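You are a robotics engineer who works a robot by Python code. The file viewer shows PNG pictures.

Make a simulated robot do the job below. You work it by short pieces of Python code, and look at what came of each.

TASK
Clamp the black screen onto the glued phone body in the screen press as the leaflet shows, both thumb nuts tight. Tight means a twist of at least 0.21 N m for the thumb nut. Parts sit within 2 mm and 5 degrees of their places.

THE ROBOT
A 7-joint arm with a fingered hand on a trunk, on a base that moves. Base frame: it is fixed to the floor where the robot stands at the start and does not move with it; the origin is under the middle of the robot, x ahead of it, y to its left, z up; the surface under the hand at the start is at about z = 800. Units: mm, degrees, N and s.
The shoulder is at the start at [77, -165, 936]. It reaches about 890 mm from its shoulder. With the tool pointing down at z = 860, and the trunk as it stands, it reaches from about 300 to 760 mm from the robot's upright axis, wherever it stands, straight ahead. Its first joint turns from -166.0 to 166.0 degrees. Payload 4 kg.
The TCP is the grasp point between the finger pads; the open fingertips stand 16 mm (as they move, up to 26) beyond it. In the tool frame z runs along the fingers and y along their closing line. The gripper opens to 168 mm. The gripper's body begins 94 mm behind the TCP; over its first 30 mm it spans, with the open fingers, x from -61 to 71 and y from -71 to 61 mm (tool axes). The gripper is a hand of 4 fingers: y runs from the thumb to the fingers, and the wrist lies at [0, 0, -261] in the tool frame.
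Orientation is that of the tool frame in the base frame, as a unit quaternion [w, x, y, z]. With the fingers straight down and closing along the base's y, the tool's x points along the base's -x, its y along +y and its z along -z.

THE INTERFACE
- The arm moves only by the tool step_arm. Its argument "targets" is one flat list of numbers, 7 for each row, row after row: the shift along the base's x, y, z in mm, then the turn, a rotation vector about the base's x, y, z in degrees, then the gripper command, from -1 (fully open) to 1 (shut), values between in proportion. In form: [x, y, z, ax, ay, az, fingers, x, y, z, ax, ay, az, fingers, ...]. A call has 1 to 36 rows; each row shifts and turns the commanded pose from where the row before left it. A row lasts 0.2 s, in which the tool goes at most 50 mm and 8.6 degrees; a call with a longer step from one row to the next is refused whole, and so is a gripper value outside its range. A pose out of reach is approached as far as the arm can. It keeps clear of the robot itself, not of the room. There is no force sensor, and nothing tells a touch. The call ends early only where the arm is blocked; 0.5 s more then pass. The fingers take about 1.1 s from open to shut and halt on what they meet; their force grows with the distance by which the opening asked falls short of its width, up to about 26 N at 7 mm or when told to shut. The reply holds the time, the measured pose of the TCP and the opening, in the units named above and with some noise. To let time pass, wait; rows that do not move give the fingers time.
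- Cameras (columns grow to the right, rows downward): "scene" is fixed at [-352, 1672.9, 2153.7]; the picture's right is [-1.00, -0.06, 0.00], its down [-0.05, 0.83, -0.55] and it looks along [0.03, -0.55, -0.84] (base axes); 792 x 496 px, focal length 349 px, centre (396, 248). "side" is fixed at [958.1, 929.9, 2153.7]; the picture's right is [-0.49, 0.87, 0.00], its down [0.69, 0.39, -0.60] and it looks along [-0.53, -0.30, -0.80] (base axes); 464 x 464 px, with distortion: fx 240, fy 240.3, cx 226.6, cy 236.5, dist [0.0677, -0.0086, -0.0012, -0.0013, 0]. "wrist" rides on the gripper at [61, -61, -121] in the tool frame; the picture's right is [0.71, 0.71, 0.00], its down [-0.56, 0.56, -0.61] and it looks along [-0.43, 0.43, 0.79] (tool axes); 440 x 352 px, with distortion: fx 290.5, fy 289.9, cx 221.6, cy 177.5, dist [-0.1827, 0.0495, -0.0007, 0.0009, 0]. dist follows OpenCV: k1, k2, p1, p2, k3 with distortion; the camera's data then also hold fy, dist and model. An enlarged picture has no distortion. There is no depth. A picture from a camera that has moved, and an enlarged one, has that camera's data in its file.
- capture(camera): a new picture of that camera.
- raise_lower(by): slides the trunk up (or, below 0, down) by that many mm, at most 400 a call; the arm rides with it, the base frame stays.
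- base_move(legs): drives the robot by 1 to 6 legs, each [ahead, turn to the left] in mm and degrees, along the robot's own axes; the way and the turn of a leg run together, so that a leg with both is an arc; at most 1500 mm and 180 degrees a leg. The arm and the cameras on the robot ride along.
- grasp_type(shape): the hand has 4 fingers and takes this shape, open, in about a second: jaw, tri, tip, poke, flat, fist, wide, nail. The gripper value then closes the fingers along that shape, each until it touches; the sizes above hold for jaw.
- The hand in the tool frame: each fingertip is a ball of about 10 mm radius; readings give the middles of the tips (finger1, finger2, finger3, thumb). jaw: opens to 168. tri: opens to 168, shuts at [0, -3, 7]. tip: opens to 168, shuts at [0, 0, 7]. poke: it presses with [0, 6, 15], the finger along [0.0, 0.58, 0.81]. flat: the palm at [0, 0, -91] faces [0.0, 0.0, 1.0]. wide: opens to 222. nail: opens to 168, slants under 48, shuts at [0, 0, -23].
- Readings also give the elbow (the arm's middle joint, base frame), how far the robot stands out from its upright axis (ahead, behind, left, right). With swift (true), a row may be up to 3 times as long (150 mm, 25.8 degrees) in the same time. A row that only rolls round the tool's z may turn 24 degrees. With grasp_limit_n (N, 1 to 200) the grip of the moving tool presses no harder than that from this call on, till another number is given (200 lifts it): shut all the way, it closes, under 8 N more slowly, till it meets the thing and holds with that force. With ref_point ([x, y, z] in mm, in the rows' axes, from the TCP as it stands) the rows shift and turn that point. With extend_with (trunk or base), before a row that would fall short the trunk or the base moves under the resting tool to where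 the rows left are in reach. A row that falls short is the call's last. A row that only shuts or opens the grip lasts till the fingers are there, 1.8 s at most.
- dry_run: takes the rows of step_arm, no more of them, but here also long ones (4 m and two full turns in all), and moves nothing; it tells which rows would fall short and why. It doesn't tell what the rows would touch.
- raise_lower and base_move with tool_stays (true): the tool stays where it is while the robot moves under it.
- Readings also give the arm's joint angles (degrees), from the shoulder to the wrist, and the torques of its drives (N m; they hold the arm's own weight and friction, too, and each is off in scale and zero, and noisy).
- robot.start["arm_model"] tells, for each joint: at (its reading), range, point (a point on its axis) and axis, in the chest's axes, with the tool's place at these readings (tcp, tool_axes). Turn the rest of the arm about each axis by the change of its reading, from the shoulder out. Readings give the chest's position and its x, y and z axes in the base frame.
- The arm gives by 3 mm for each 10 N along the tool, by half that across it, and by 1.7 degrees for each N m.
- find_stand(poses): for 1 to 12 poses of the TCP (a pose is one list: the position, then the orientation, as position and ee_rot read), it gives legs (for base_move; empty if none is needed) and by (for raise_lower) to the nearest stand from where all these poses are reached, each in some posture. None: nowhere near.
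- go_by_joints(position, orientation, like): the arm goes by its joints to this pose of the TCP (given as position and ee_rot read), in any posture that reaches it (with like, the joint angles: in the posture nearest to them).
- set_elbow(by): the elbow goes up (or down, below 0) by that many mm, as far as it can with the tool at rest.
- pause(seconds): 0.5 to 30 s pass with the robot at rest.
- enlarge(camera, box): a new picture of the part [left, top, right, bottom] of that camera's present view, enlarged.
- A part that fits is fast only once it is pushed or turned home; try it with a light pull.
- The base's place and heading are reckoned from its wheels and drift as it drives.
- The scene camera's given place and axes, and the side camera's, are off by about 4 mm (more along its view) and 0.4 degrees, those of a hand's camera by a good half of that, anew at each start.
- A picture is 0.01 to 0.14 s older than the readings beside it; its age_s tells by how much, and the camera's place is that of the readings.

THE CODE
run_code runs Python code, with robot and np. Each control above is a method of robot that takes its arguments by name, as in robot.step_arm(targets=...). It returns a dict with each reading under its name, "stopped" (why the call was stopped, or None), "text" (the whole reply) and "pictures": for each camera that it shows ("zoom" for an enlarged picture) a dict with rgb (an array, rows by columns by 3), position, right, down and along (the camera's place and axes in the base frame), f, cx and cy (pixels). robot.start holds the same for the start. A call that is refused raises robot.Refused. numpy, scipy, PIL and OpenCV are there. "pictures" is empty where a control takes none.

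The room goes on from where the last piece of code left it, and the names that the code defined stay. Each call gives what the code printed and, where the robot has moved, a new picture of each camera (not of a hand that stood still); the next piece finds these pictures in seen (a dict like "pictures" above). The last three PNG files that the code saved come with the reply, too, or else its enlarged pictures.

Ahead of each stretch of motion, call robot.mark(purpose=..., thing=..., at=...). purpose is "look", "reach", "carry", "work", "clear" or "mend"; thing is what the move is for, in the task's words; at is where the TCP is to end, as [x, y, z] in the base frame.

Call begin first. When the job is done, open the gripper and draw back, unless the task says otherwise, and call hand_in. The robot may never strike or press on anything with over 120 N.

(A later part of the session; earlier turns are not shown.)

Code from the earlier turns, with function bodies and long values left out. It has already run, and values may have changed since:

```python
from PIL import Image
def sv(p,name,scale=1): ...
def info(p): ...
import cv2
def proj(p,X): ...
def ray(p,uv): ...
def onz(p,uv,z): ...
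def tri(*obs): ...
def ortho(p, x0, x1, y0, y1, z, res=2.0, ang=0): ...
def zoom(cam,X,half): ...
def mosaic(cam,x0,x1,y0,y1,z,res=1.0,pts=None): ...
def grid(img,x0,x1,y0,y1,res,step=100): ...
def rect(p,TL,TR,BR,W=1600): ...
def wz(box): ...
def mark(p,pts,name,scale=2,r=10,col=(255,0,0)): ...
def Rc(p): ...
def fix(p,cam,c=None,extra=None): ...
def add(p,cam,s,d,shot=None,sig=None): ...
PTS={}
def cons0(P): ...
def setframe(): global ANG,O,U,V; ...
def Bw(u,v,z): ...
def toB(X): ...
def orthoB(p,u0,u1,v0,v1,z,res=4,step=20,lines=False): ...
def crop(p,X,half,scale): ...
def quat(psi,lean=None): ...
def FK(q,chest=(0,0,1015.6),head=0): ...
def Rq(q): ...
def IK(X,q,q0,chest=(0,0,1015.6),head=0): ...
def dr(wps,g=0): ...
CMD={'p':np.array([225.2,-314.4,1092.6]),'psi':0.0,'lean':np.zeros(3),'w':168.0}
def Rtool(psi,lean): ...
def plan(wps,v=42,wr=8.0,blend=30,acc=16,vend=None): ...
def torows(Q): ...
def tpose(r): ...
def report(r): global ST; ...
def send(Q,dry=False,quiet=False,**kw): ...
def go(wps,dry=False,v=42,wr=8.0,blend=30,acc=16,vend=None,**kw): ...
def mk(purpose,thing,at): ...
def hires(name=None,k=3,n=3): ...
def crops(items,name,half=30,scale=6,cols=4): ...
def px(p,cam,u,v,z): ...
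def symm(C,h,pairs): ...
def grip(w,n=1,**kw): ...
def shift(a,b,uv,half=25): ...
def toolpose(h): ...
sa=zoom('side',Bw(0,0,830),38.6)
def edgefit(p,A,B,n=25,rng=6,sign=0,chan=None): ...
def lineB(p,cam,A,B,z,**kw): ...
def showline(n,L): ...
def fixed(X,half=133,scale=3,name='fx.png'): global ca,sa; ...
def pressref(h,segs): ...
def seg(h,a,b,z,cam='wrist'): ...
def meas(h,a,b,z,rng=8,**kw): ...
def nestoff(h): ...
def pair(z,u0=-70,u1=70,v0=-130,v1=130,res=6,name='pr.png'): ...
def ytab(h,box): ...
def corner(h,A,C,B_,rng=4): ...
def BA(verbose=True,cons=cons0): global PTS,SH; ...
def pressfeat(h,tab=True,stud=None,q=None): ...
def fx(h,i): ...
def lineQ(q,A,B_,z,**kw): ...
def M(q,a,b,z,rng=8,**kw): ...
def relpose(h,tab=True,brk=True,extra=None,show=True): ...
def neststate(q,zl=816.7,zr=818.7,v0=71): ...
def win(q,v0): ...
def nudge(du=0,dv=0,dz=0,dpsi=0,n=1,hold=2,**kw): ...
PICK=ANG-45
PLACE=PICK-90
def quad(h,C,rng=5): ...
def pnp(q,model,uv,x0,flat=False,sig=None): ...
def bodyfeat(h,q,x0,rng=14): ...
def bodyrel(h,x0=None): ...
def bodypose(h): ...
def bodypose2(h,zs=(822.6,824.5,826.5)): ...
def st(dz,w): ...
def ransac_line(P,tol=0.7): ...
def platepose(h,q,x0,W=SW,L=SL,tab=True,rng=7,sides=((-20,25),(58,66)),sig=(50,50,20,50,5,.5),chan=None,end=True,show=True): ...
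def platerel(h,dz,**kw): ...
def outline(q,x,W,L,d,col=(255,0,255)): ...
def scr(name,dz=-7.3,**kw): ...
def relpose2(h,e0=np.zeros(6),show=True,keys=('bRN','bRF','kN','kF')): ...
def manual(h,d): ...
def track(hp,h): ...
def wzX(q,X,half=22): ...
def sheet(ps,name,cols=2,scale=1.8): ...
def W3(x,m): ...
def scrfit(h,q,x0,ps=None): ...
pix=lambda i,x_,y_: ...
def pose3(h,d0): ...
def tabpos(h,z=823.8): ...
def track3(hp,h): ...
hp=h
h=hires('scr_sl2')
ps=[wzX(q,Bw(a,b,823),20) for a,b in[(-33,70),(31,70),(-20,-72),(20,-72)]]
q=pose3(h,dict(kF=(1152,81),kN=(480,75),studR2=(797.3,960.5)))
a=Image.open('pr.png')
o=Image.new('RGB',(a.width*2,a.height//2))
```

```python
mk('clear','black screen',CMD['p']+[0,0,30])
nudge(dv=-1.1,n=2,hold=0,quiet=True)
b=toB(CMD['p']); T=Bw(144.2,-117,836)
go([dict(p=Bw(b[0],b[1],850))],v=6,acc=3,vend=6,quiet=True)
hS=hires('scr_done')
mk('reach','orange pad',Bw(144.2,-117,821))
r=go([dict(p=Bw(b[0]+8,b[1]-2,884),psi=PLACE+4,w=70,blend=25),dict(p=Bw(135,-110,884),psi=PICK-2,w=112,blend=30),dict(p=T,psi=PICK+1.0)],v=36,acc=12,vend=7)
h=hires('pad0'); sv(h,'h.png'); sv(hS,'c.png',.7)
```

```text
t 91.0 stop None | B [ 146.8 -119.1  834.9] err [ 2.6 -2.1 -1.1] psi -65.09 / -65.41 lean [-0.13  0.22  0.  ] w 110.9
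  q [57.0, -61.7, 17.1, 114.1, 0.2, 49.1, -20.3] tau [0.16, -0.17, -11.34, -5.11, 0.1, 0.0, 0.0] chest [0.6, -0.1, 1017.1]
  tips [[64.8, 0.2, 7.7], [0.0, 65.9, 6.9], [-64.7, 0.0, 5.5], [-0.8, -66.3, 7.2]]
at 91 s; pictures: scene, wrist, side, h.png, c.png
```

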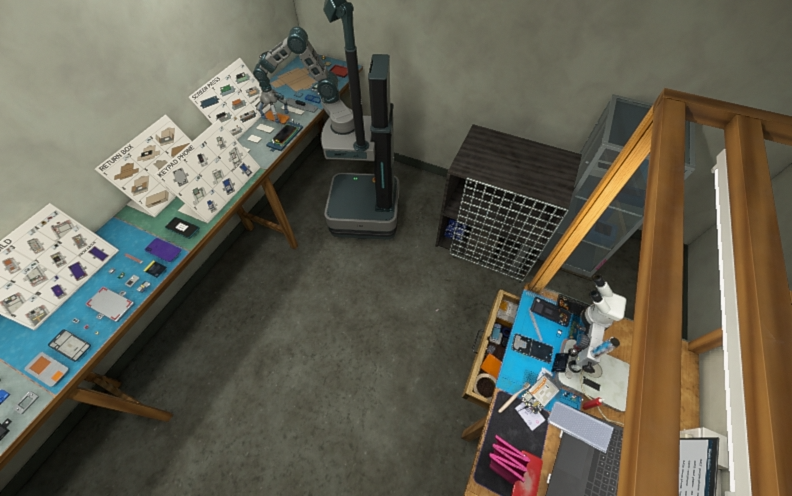

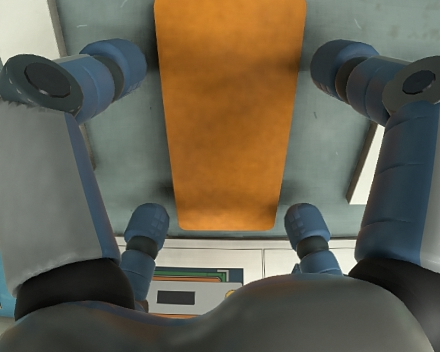

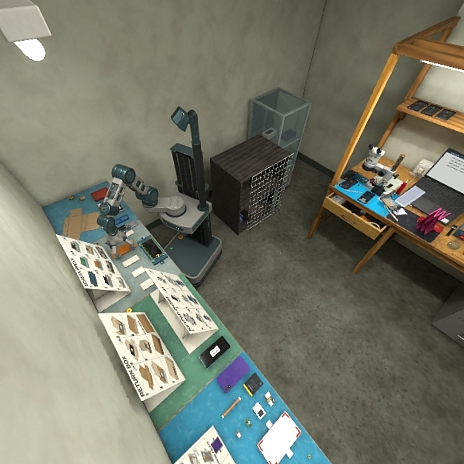

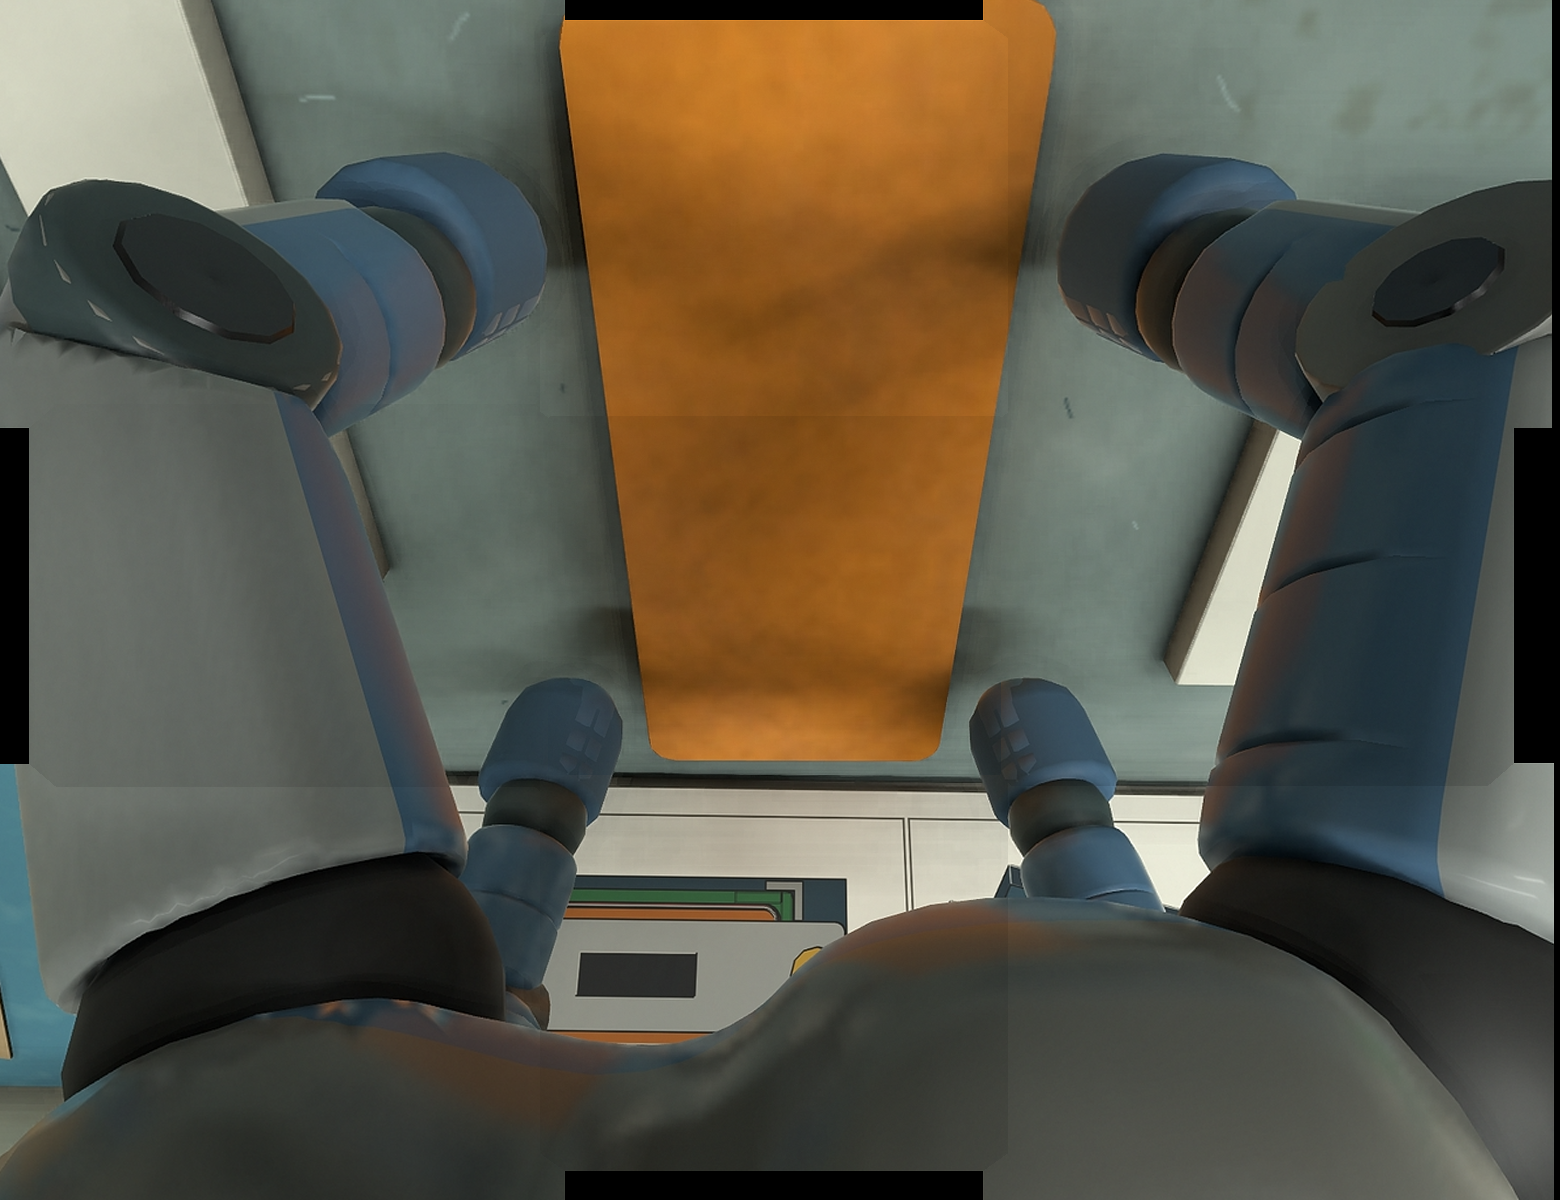

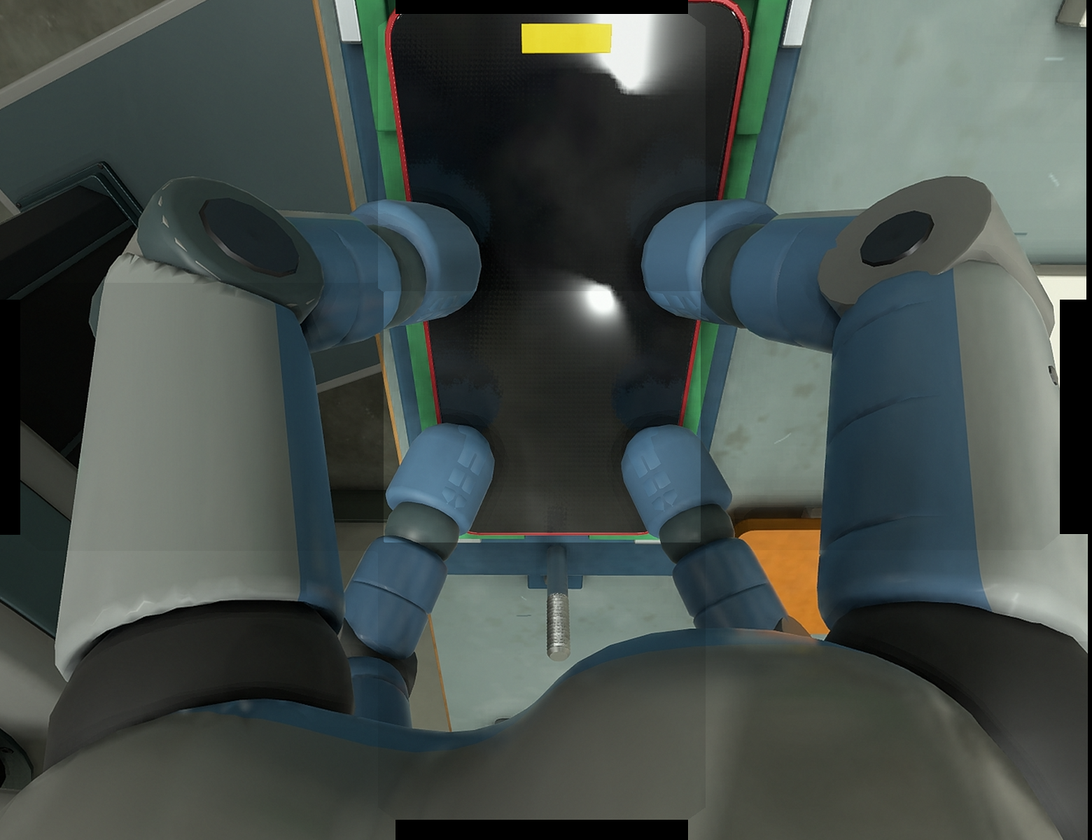

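```python
qS=pose3(hS,dict(kF=(1146,66),kN=(488,59),studR2=(797.3,935.5)))
c=ytab(hS,(680,22,930,130)); Tq=quad(hS,np.array([[-64,-20],[64,-20],[63,20],[-63,20]])+c,5); P=np.array([toB(onz(qS,t,823.8)) for t in Tq]); print('screen tab',P.mean(0).round(2),np.linalg.norm(P[1]-P[0]).round(2))
q=fix(h,'wrist'); qs=fix(sa,'side'); tp=toB(toolpose(h)[0]); print('tool',tp.round(2))
OR=(1,0,-1)
def edges(qv,x,W,L,segs,rng):
    E=[]
    for a,b in segs:
        A,B_=proj(qv,W3(x,[np.array(a)*[L,W,1],np.array(b)*[L,W,1]])); sg=np.sign(np.cross(np.r_[B_-A,0],np.r_[proj(qv,W3(x,[0,0,0]))[0]-A,0])[2])
        E.append(ransac_line(edgefit(qv,A,B_,n=21,rng=rng,chan=OR,sign=sg)))
    return E
SEG=[((-.85,1,0),(.85,1,0)),((-.85,-1,0),(.85,-1,0)),((1,-.7,0),(1,.7,0)),((-1,-.7,0),(-1,.7,0))]
x0=np.array([144.2,-117,813.8,1.1,0,0]); W0,L0=34,74.7
for z in (812.8,813.8,814.8):
    x0[2]=z
    for nm,qv,sg,rng in(('wrist',q,SEG[:3],16),('side',qs,SEG,3)):
        E=edges(qv,x0,W0,L0,sg,rng); out=[]
        for k,P in enumerate(E):
            B_=np.array([toB(onz(qv,p,z)) for p in P])
            if k<2: c=np.polyfit(B_[:,0]-144,B_[:,1],1); out.append((round(c[1],2),round(np.degrees(c[0]),2)))
            else: c=np.polyfit(B_[:,1]+117,B_[:,0],1); out.append((round(c[1],2),round(-np.degrees(c[0]),2)))
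        print(z,nm,np.array(out).tolist())
```

```text
fix [-0.07 -0.86  1.16 -0.14  0.04 -0.06] tool [ -1.53   1.62 847.9 ] cmd [ -1.93   2.1  850.  ]
screen tab [ -1.44  71.11 823.8 ] 17.97
tool [ 145.52 -118.75  834.  ]
812.8 wrist [[-84.59, 1.03], [-152.28, 1.09], [217.99, 0.96]]
812.8 side [[-83.35, 1.11], [-151.73, 1.15], [218.61, 0.96], [68.78, 1.37]]
813.8 wrist [[-84.85, 1.04], [-152.07, 1.08], [216.87, 0.93]]
813.8 side [[-82.49, 1.27], [-150.64, 1.1], [218.62, 0.88], [68.95, 1.09]]
814.8 wrist [[-85.12, 1.03], [-151.85, 1.08], [215.75, 0.95]]
814.8 side [[-81.66, 1.19], [-149.91, 1.08], [218.6, 0.84], [68.96, 1.18]]
at 91 s; pictures: none, as the robot has not moved
```

```python
PW,PL=34.15,74.9
def padrel(h,dz,q=None,x0=None,W=PW,L=PL,rng=12):
    tp=toB(toolpose(h)[0]) if q is None else h['tool']; q=q or fix(h,'wrist')
    x0=x0 if x0 is not None else [tp[0],tp[1],tp[2]+dz,float(h['cmd']['psi'])-PICK,0,0]
    x=platepose(h,q,x0,W=W,L=L,tab=False,rng=rng,sides=((-64,-56),(-18,18)),sig=(50,50,20,50,3,3),chan=OR); print('  rel',(x[:3]-tp).round(2),'tool',tp.round(2)); return x
nudge(du=-1.6,dv=0.2,dz=-14.4,dpsi=-0.2,n=4,hold=1,quiet=True)
h=hires('pad1'); x=padrel(h,-8.3)
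```

```text
plate [ 144.96 -119.03  811.79] ypr [0.95 0.12 0.31] rms 0.11 n [15, 15, 15, 15, 15]
  rel [ 1.17 -0.05 -8.81] tool [ 143.78 -118.98  820.6 ]
at 92 s; pictures: scene, wrist, side, 757_zoom.png, 758_zoom.png, 759_zoom.png
```

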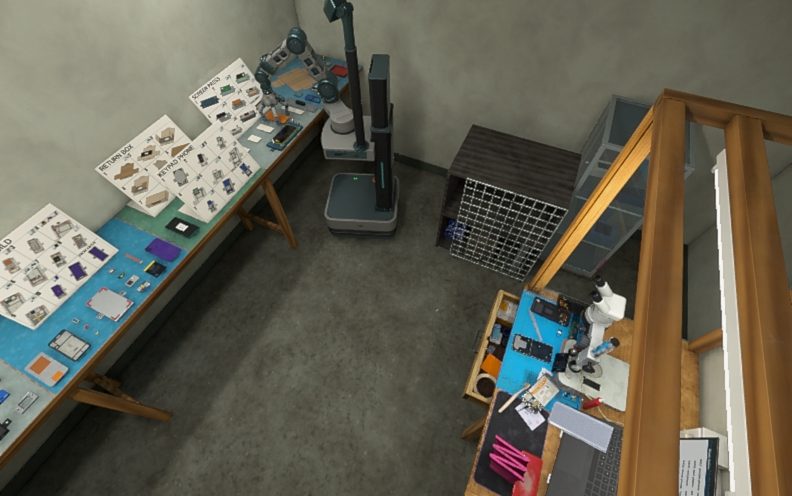

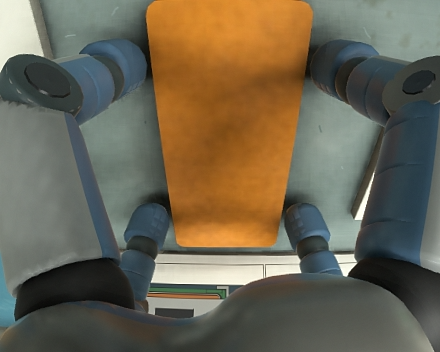

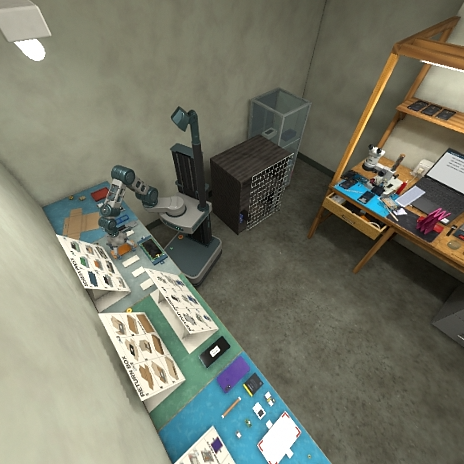

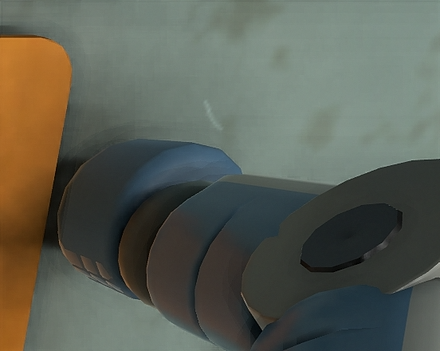

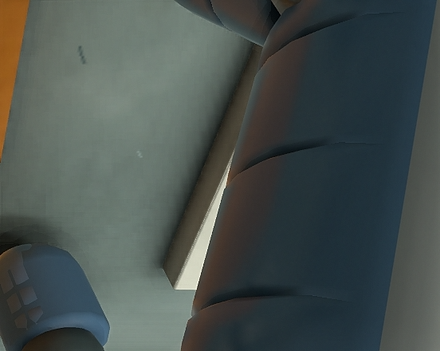

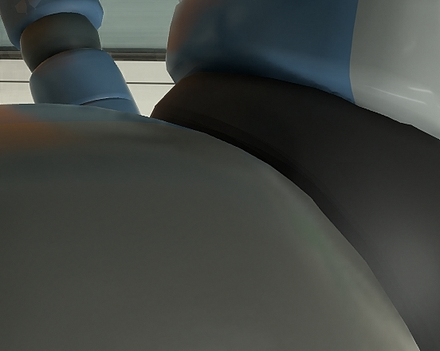

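```python
nudge(dz=-1.2,n=1,hold=0,quiet=True)
grip(95,n=5,grasp_limit_n=8)
h=hires('pad2'); x=padrel(h,-7.8)
if abs(x[4])<1.5 and abs(x[5])<1.5:
    mk('carry','orange pad',Bw(-0.3,0.5,838))
    nudge(dz=5,n=2,hold=0)
    h=hires('pad3'); x=padrel(h,-7.8)
sv(h,'h.png')
```

```text
t 94.4 stop None | B [ 144.2 -117.8  819.2] err [ 1.6 -1.  -1.2] psi -65.09 / -65.61 lean [-0.23  0.28  0.  ] w 97.2
  q [57.0, -62.0, 18.6, 115.5, 0.2, 46.1, -20.0] tau [-0.09, -0.22, -11.32, -5.22, 0.02, 0.14, -0.04] chest [0.7, 0.1, 1017.1]
  tips [[58.1, 0.3, 7.4], [-0.4, 57.6, 7.4], [-57.9, 0.2, 7.2], [0.0, -57.9, 5.9]]
plate [ 145.02 -117.95  811.55] ypr [ 1.1   0.27 -0.07] rms 0.09 n [15, 15, 15, 15, 15]
  rel [ 1.18  0.17 -7.04] tool [ 143.84 -118.12  818.59]
t 95.1 stop None | B [ 144.6 -117.4  824. ] err [ 2.  -0.6 -1.4] psi -65.09 / -65.61 lean [-0.23  0.28  0.  ] w 97.2
  q [57.0, -61.9, 17.9, 115.3, 0.2, 47.0, -20.0] tau [-0.48, 0.27, -11.62, -5.46, 0.04, 0.2, -0.05] chest [0.7, 0.1, 1017.1]
  tips [[58.1, 0.3, 7.4], [-0.4, 57.6, 7.4], [-57.9, 0.2, 7.2], [0.0, -57.9, 5.9]]
plate [ 144.69 -118.17  815.92] ypr [ 1.07  0.38 -0.12] rms 0.09 n [15, 15, 15, 15, 15]
  rel [ 1.23  0.18 -7.07] tool [ 143.46 -118.35  822.99]
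at 95 s; pictures: scene, wrist, side, h.png
```

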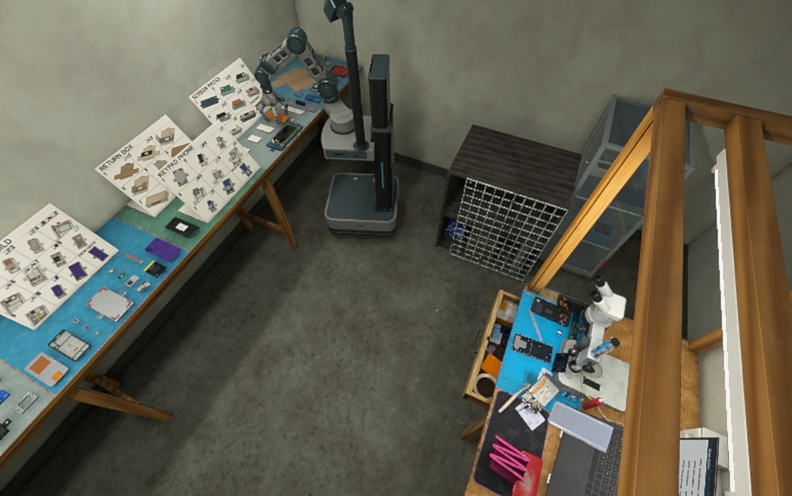

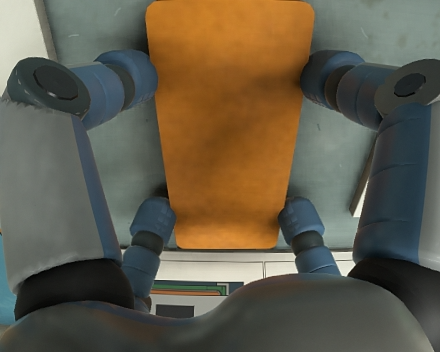

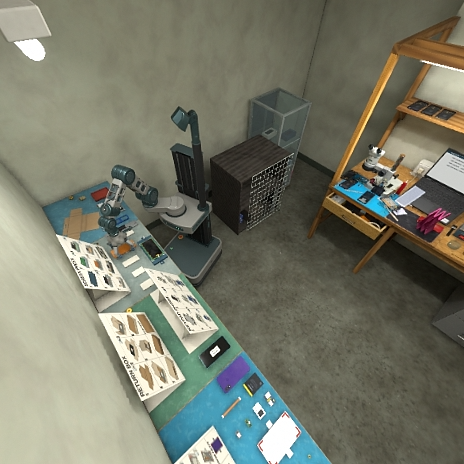

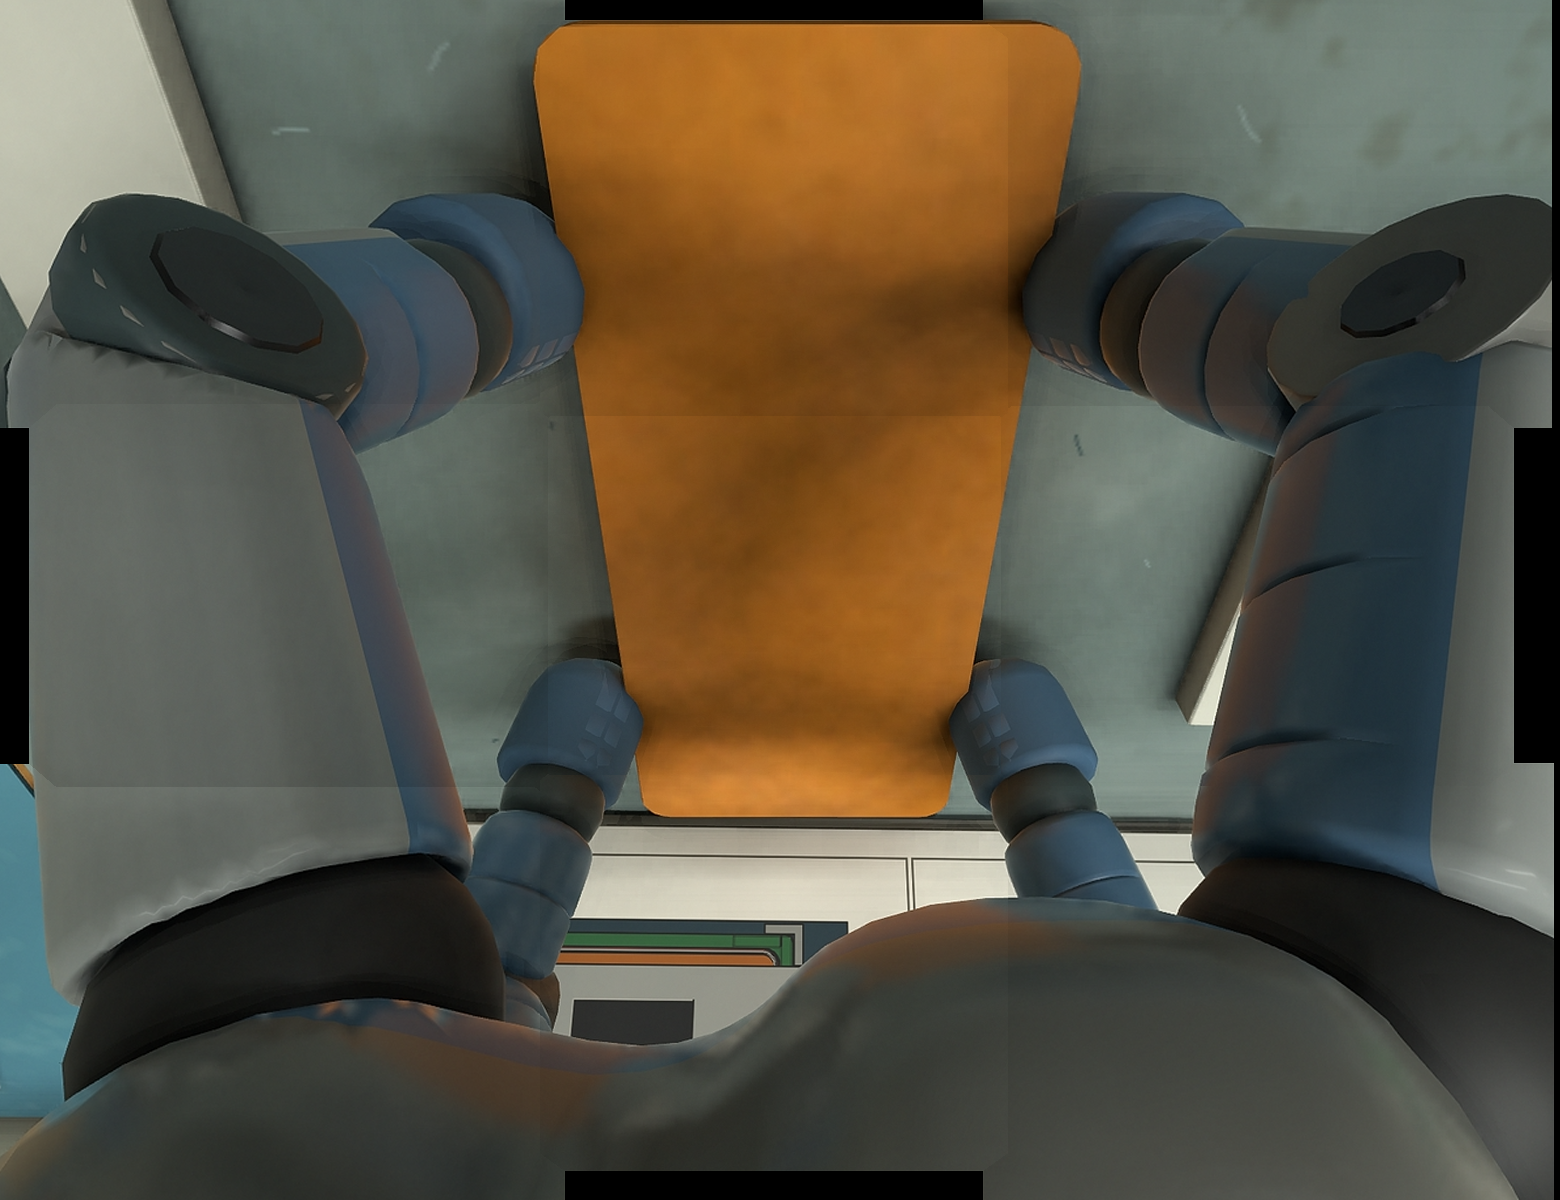

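```python
T=Bw(-1.2,1.8,844)
r=go([dict(p=Bw(138,-112,878),psi=CMD['psi']-4,blend=25),dict(p=Bw(4,-2,878),psi=PLACE+2,blend=20),dict(p=T,psi=PLACE+0.35)],v=28,wr=7.5,acc=7,vend=3.5)
h=hires('pad4'); sv(h,'h.png')
q=fix(h,'wrist'); crops([(h,np.clip(proj(q,PTS[k])[0],-100,2000),k) for k in('bRN','bRF','kN','kF','studR2')],'c.png',half=30,scale=5,cols=5)
```

```text
t 98.9 stop None | B [ -0.4   1.4 842.9] err [ 0.8 -0.4 -1.1] psi -155.87 / -156.06 lean [-0.16  0.2  -0.  ] w 96.9
  q [33.9, -68.8, -2.1, 136.9, -0.1, 45.4, 100.8] tau [-0.09, -0.5, -7.42, -4.95, -0.08, -0.02, -0.03] chest [0.8, 0.1, 1017.1]
  tips [[58.1, 0.3, 7.4], [-0.4, 57.6, 7.4], [-57.9, 0.2, 7.2], [0.0, -57.9, 5.9]]
at 99 s; pictures: scene, wrist, side, h.png, c.png
```

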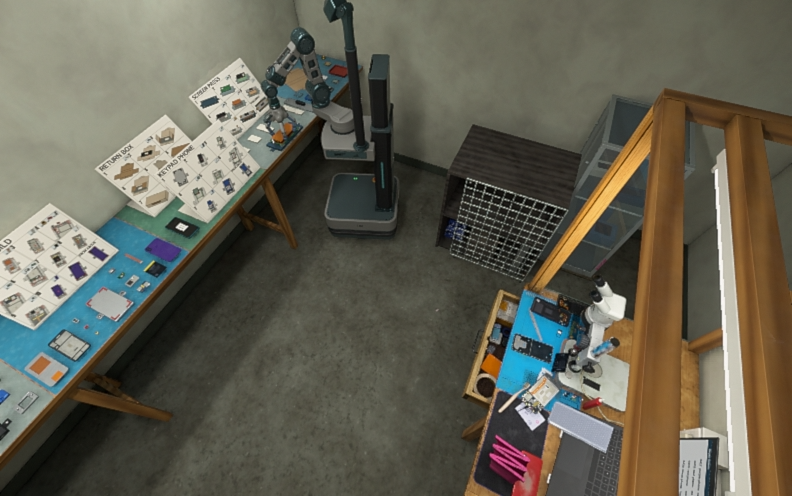

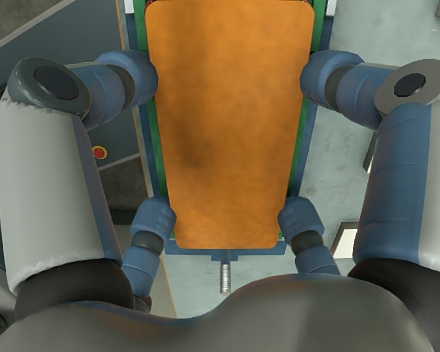

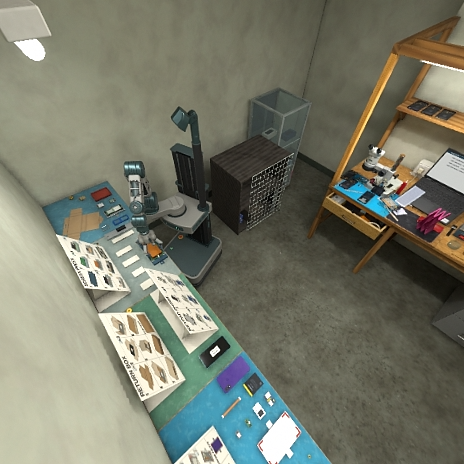

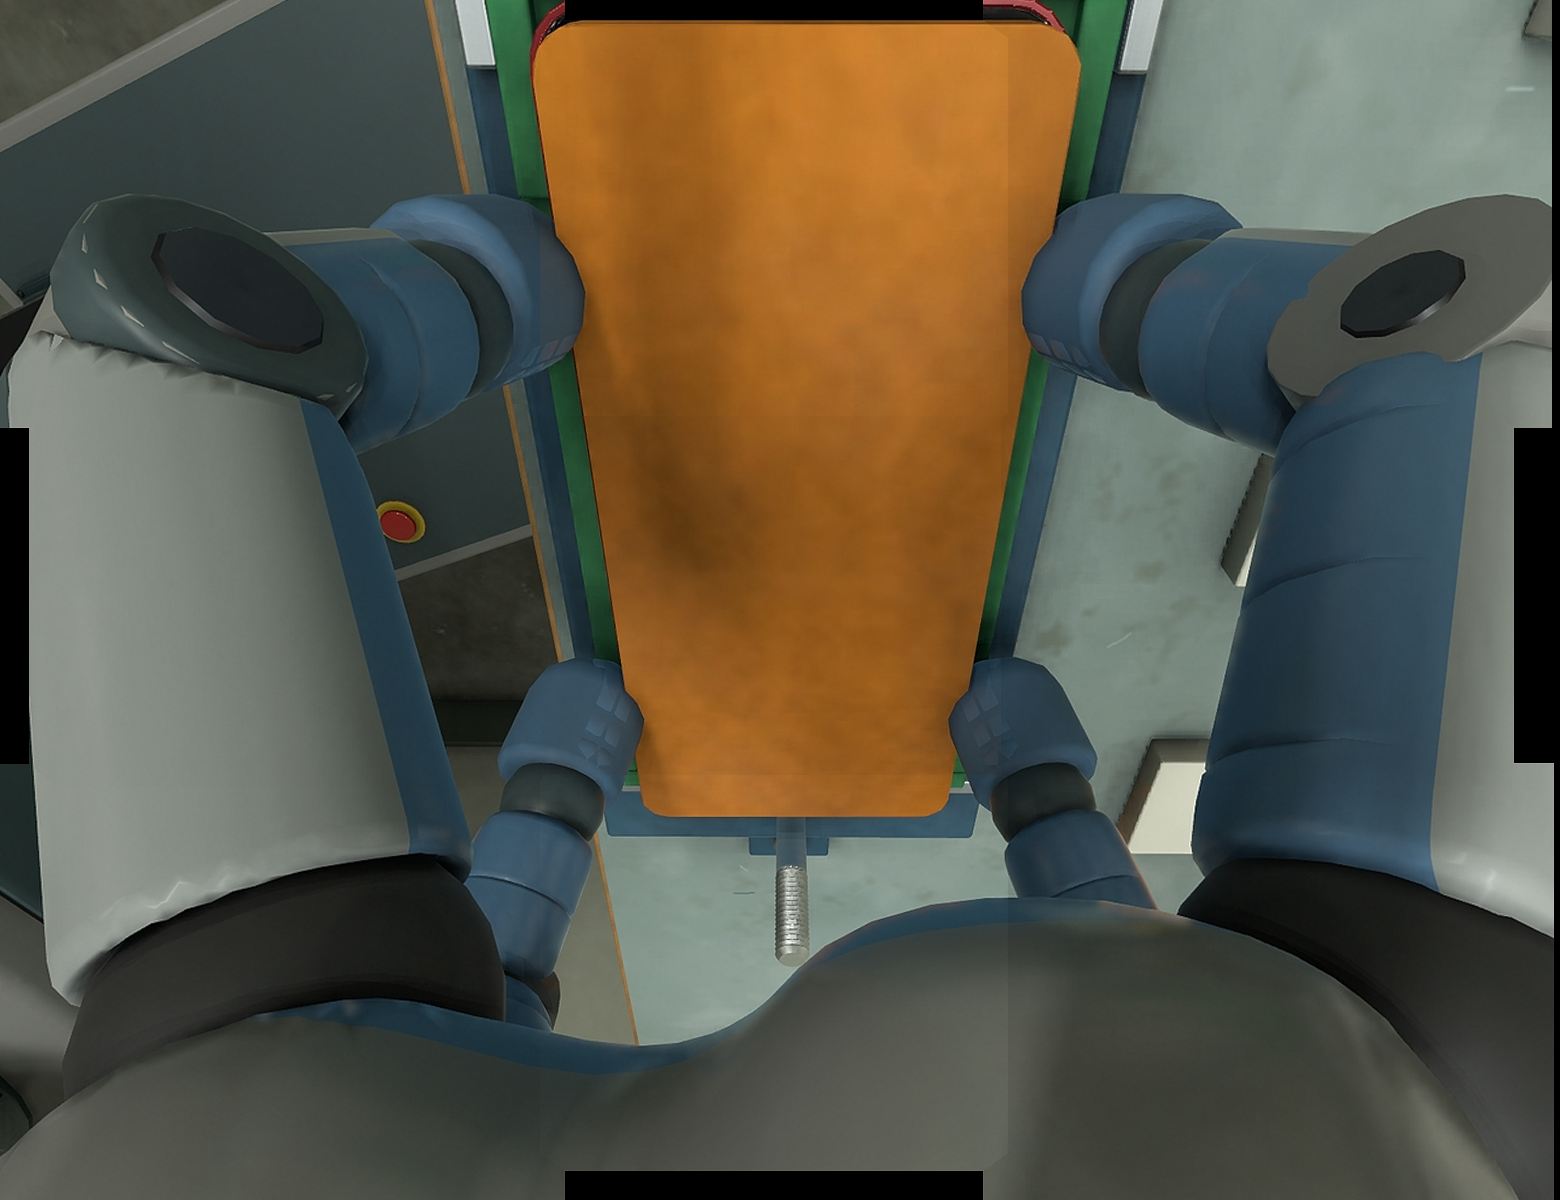

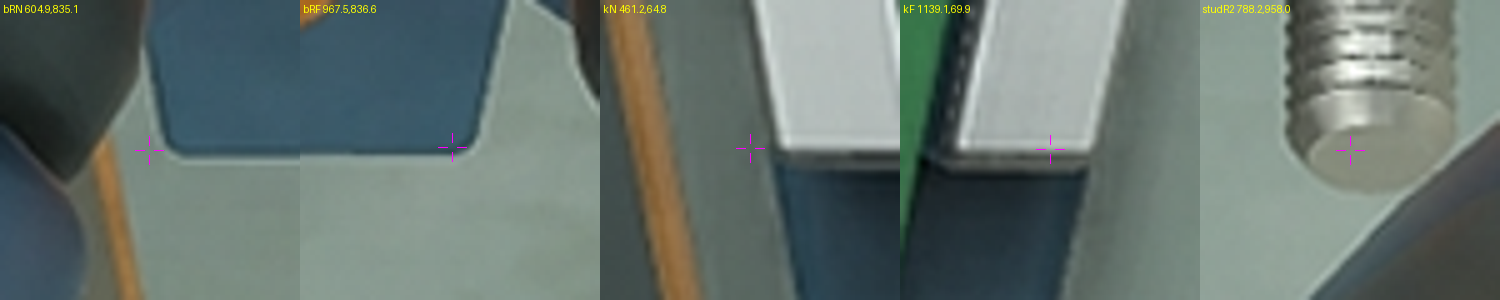

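```python
q=relpose2(h,manual(h,dict(bRN=(608.5,836.5),bRF=(972,837.8),kN=(467,66),kF=(1147.5,71.5))))
tp=h['tool']; x=padrel(h,0,q=q,x0=[tp[0],tp[1]-1.2,tp[2]-7.1,-89.5,0,0],rng=5)
def padends(h,q,x):
    A,B_=proj(q,W3(x,[(-PL,-24,0),(-PL,24,0)])); P=ransac_line(edgefit(h,A,B_,n=15,rng=6,chan=(1,1,0),sign=np.sign(np.cross(np.r_[B_-A,0],np.r_[proj(q,W3(x,[0,0,0]))[0]-A,0])[2])))
    zn=toB(W3(x,[-PL,0,0])[0])[2]; v=np.mean([toB(onz(q,p,zn))[1] for p in P]); print('near end v',v.round(2),'-> centre',(v-PL).round(2))
padends(h,q,x)
```

```text
shot fix [-0.92  0.27 -0.46  0.02  0.01 -0.01] res {'bRN': 0.6, 'bRF': 0.4, 'kN': 0.2, 'kF': 0.1} tool [ -0.15   1.57 842.24] cmd [ -1.2   1.8 844. ]
plate [ -0.12   0.76 835.47] ypr [-89.53   0.12  -0.02] rms 0.23 n [15, 15, 15, 15, 15]
  rel [ 0.03 -0.81 -6.77] tool [ -0.15   1.57 842.24]
near end v 76.2 -> centre 1.3
at 99 s; pictures: none, as the robot has not moved
```

```python
nudge(du=-0.3,dv=-0.3,dz=-6.6,n=3,hold=1)
hp=h; h=hires('pad5'); 
def autoguess(h,ref):
    """feature pixels found by matching patches of an earlier shot about the predicted places"""
    q=fix(h,'wrist'); d={}; g=lambda p:cv2.cvtColor(p['rgb'],cv2.COLOR_RGB2GRAY).astype(np.float32); G0,G1=g(ref),g(h)
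    for k,uv in ref['feat'].items():
        u,v=int(uv[0]),int(uv[1]); a,b=proj(q,PTS[k])[0].astype(int); hf=13; m=14
        A=G0[v-hf:v+hf,u-hf:u+hf]; Bq=G1[max(0,b-hf-m):b+hf+m,a-hf-m:a+hf+m]
        if b-hf-m<0 or Bq.shape[0]<2*hf+2: continue
        c=cv2.matchTemplate(Bq,A,cv2.TM_CCOEFF_NORMED); y,x=np.unravel_index(c.argmax(),c.shape)
        if c.max()>.8: d[k]=np.array([a+x-m+uv[0]-u,b+y-m+uv[1]-v])
    return d
q=relpose2(h,manual(h,autoguess(h,hp))); tp=h['tool']; x=padrel(h,0,q=q,x0=[tp[0],tp[1]-1.2,tp[2]-7.1,-89.5,0,0],rng=5); padends(h,q,x)
```

```text
t 100.2 stop None | B [ -1.    1.3 837.4] err [ 0.5 -0.2  0. ] psi -155.87 / -156.06 lean [-0.02  0.11 -0.  ] w 96.9
  q [33.9, -68.8, -1.5, 137.6, -0.1, 44.0, 100.7] tau [0.0, -0.08, -6.47, -4.35, -0.01, 0.08, -0.04] chest [0.6, 0.1, 1017.1]
  tips [[58.1, 0.3, 7.4], [-0.4, 57.6, 7.4], [-57.9, 0.2, 7.2], [0.0, -57.9, 5.9]]
shot fix [-0.28 -0.67  0.56 -0.03  0.01 -0.03] res {'bRN': 0.1, 'bRF': 0.4, 'kN': 0.1, 'kF': 0.2} tool [ -0.62   0.65 836.76] cmd [ -1.5   1.5 837.4]
plate [ -1.02   4.51 831.63] ypr [-89.88  -1.46  -0.41] rms 0.47 n [15, 15, 15, 14, 15]
  rel [-0.4   3.86 -5.13] tool [ -0.62   0.65 836.76]
near end v 79.96 -> centre 5.06
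at 100 s; pictures: scene, wrist, side, 801_zoom.png, 802_zoom.png, 803_zoom.png
```

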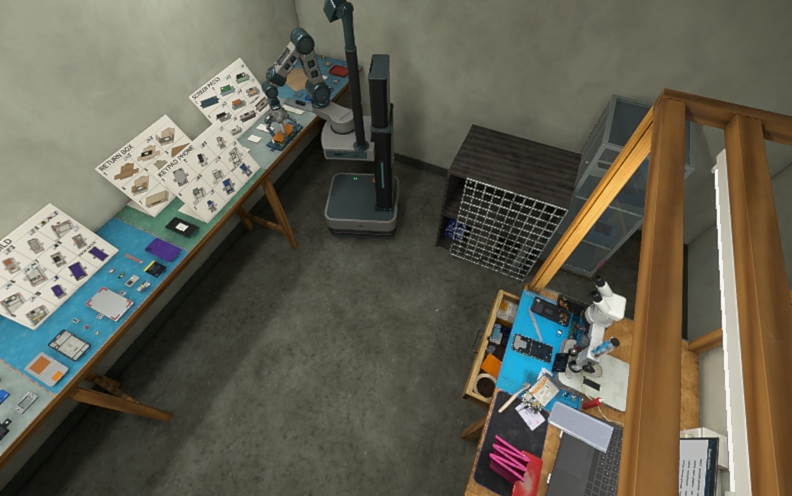

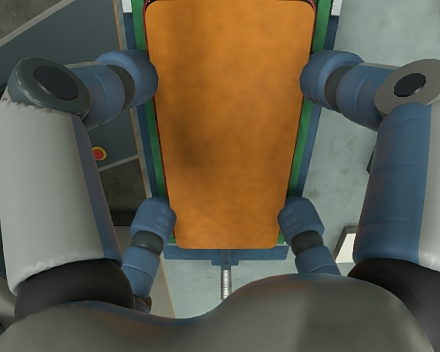

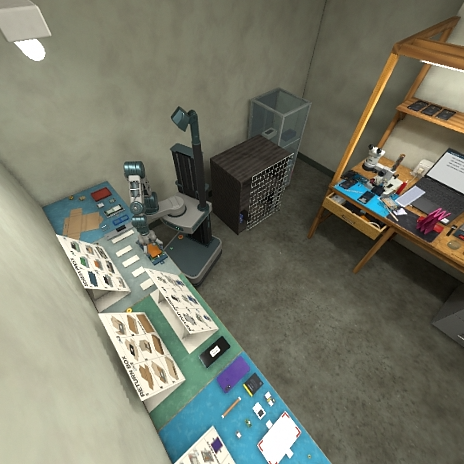

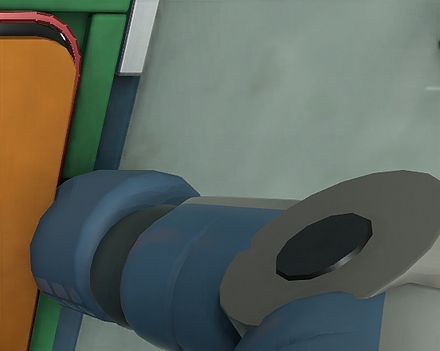

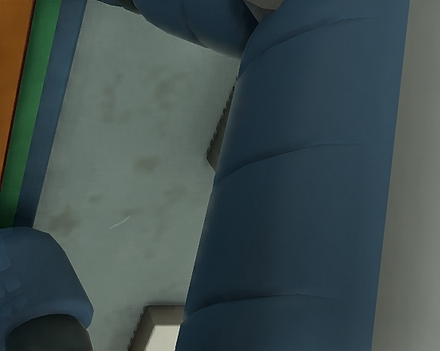

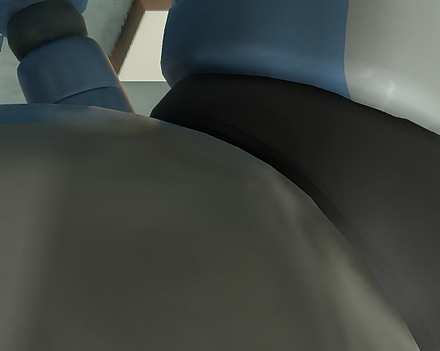

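```python
mk('clear','orange pad',CMD['p']+[0,0,40])
grip(112,n=2)
hp=h; h=hires('pad6'); q=relpose2(h,manual(h,autoguess(h,hp))); tp=h['tool']
def padfit(h,q,z=829.75,c=(-.6,.1)):
    r_=h['rgb'].astype(int); 
    m=((r_[...,0]>110)&(r_[...,1]>0.45*r_[...,0])&(r_[...,1]<0.75*r_[...,0])&(r_[...,2]<0.35*r_[...,0])).astype(np.uint8)*255
    hh=dict(q); hh['rgb']=np.dstack([cv2.GaussianBlur(m,(0,0),1)]*3); x=np.array([c[0],c[1],z,-89.5,0,0]); out=[]
    for a,b in [((-.85,1,0),(-.72,1,0)),((-.25,1,0),(.25,1,0)),((-.85,-1,0),(-.72,-1,0)),((-.25,-1,0),(.25,-1,0)),((1,-.7,0),(1,.7,0)),((-1,-.7,0),(-1,.7,0))]:
        A,B_=proj(q,W3(x,[np.array(a)*[PL,PW,1],np.array(b)*[PL,PW,1]])); P=edgefit(hh,A,B_,n=11,rng=10); out.append(np.median([toB(onz(q,p,z))[:2] for p in P],0))
    print(np.round(out,2).tolist()); return out
o=padfit(h,q); sv(h,'h.png')
```

```text
t 101.3 stop None | B [ -0.4   0.  837.8] err [ 1.1 -1.5  0.4] psi -155.63 / -156.06 lean [-0.05  0.22  0.  ] w 113.0
  q [33.9, -68.8, -1.4, 137.7, -0.1, 43.8, 100.7] tau [-0.19, 0.03, -6.87, -5.33, -0.05, 0.07, -0.04] chest [0.7, 0.1, 1017.1]
  tips [[66.6, -0.2, 7.4], [-0.2, 65.5, 6.9], [-65.9, -0.4, 6.9], [0.0, -65.7, 7.1]]
shot fix [-0.34 -0.05 -0.83  0.03  0.01  0.04] res {'bRN': 0.3, 'bRF': 0.5, 'kN': 0.2, 'kF': 0.3} tool [ -0.83   0.4  835.84] cmd [ -1.5   1.5 837.4]
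[[32.52, 59.39], [32.99, 1.93], [-35.03, 58.76], [-34.32, 1.31], [0.04, -74.09], [-1.23, 74.14]]
at 101 s; pictures: scene, wrist, side, h.png
```

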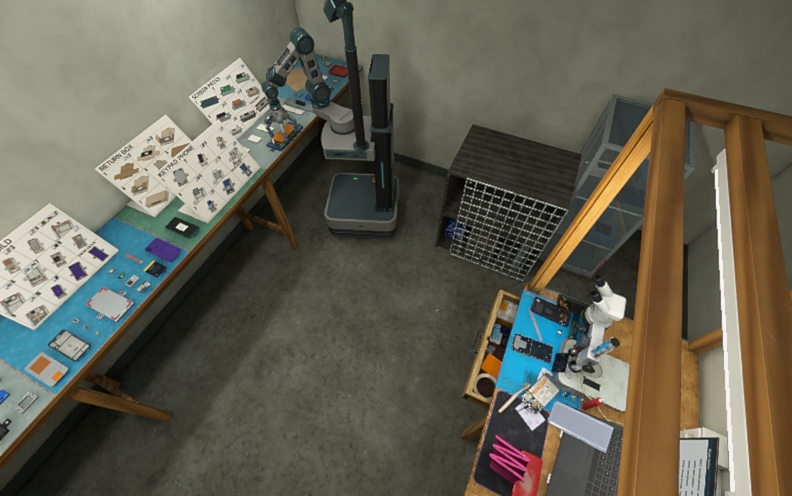

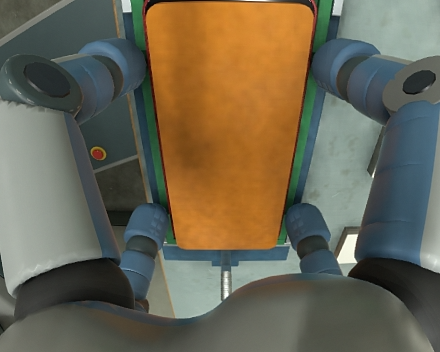

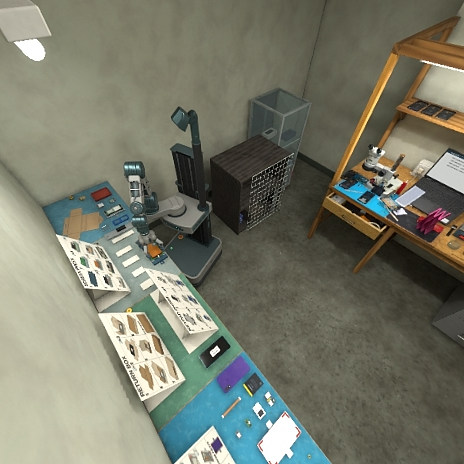

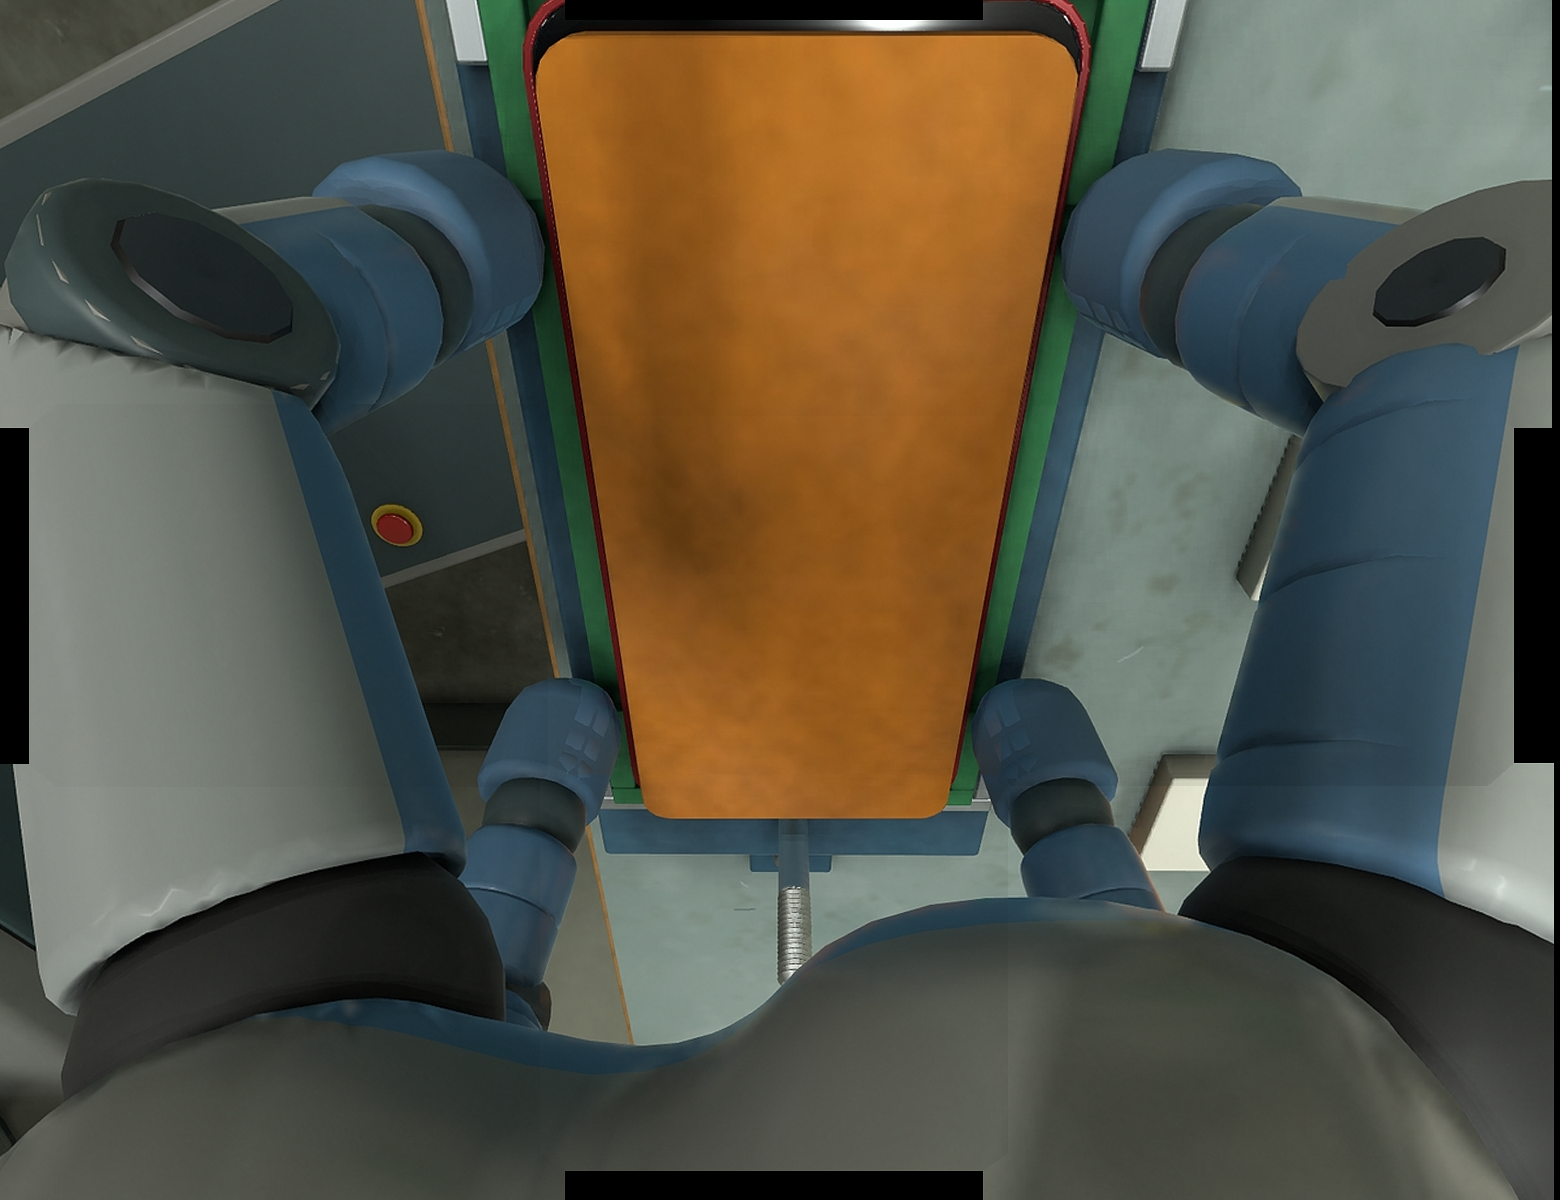

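```python
for z in (828.2,828.7): o=padfit(h,q,z)
ps=[wzX(q,Bw(a,b,826),20) for a,b in[(-28,70),(26,70),(-28,-72),(26,-72)]]
sheet(ps,'c.png')
print(toB(q['position']))
fixed(Bw(0,0,830)); pair(828.6,-60,60,-110,110,res=7)
```

```text
[[32.99, 59.32], [33.42, 1.83], [-35.42, 58.69], [-34.7, 1.24], [0.08, -76.05], [-1.23, 74.03]]
[[32.84, 59.34], [33.26, 1.86], [-35.3, 58.71], [-34.59, 1.26], [0.07, -75.42], [-1.23, 74.06]]
[ -4.73230018  84.65621685 954.50107349]
at 101 s; pictures: c.png, fx.png, pr.png
```

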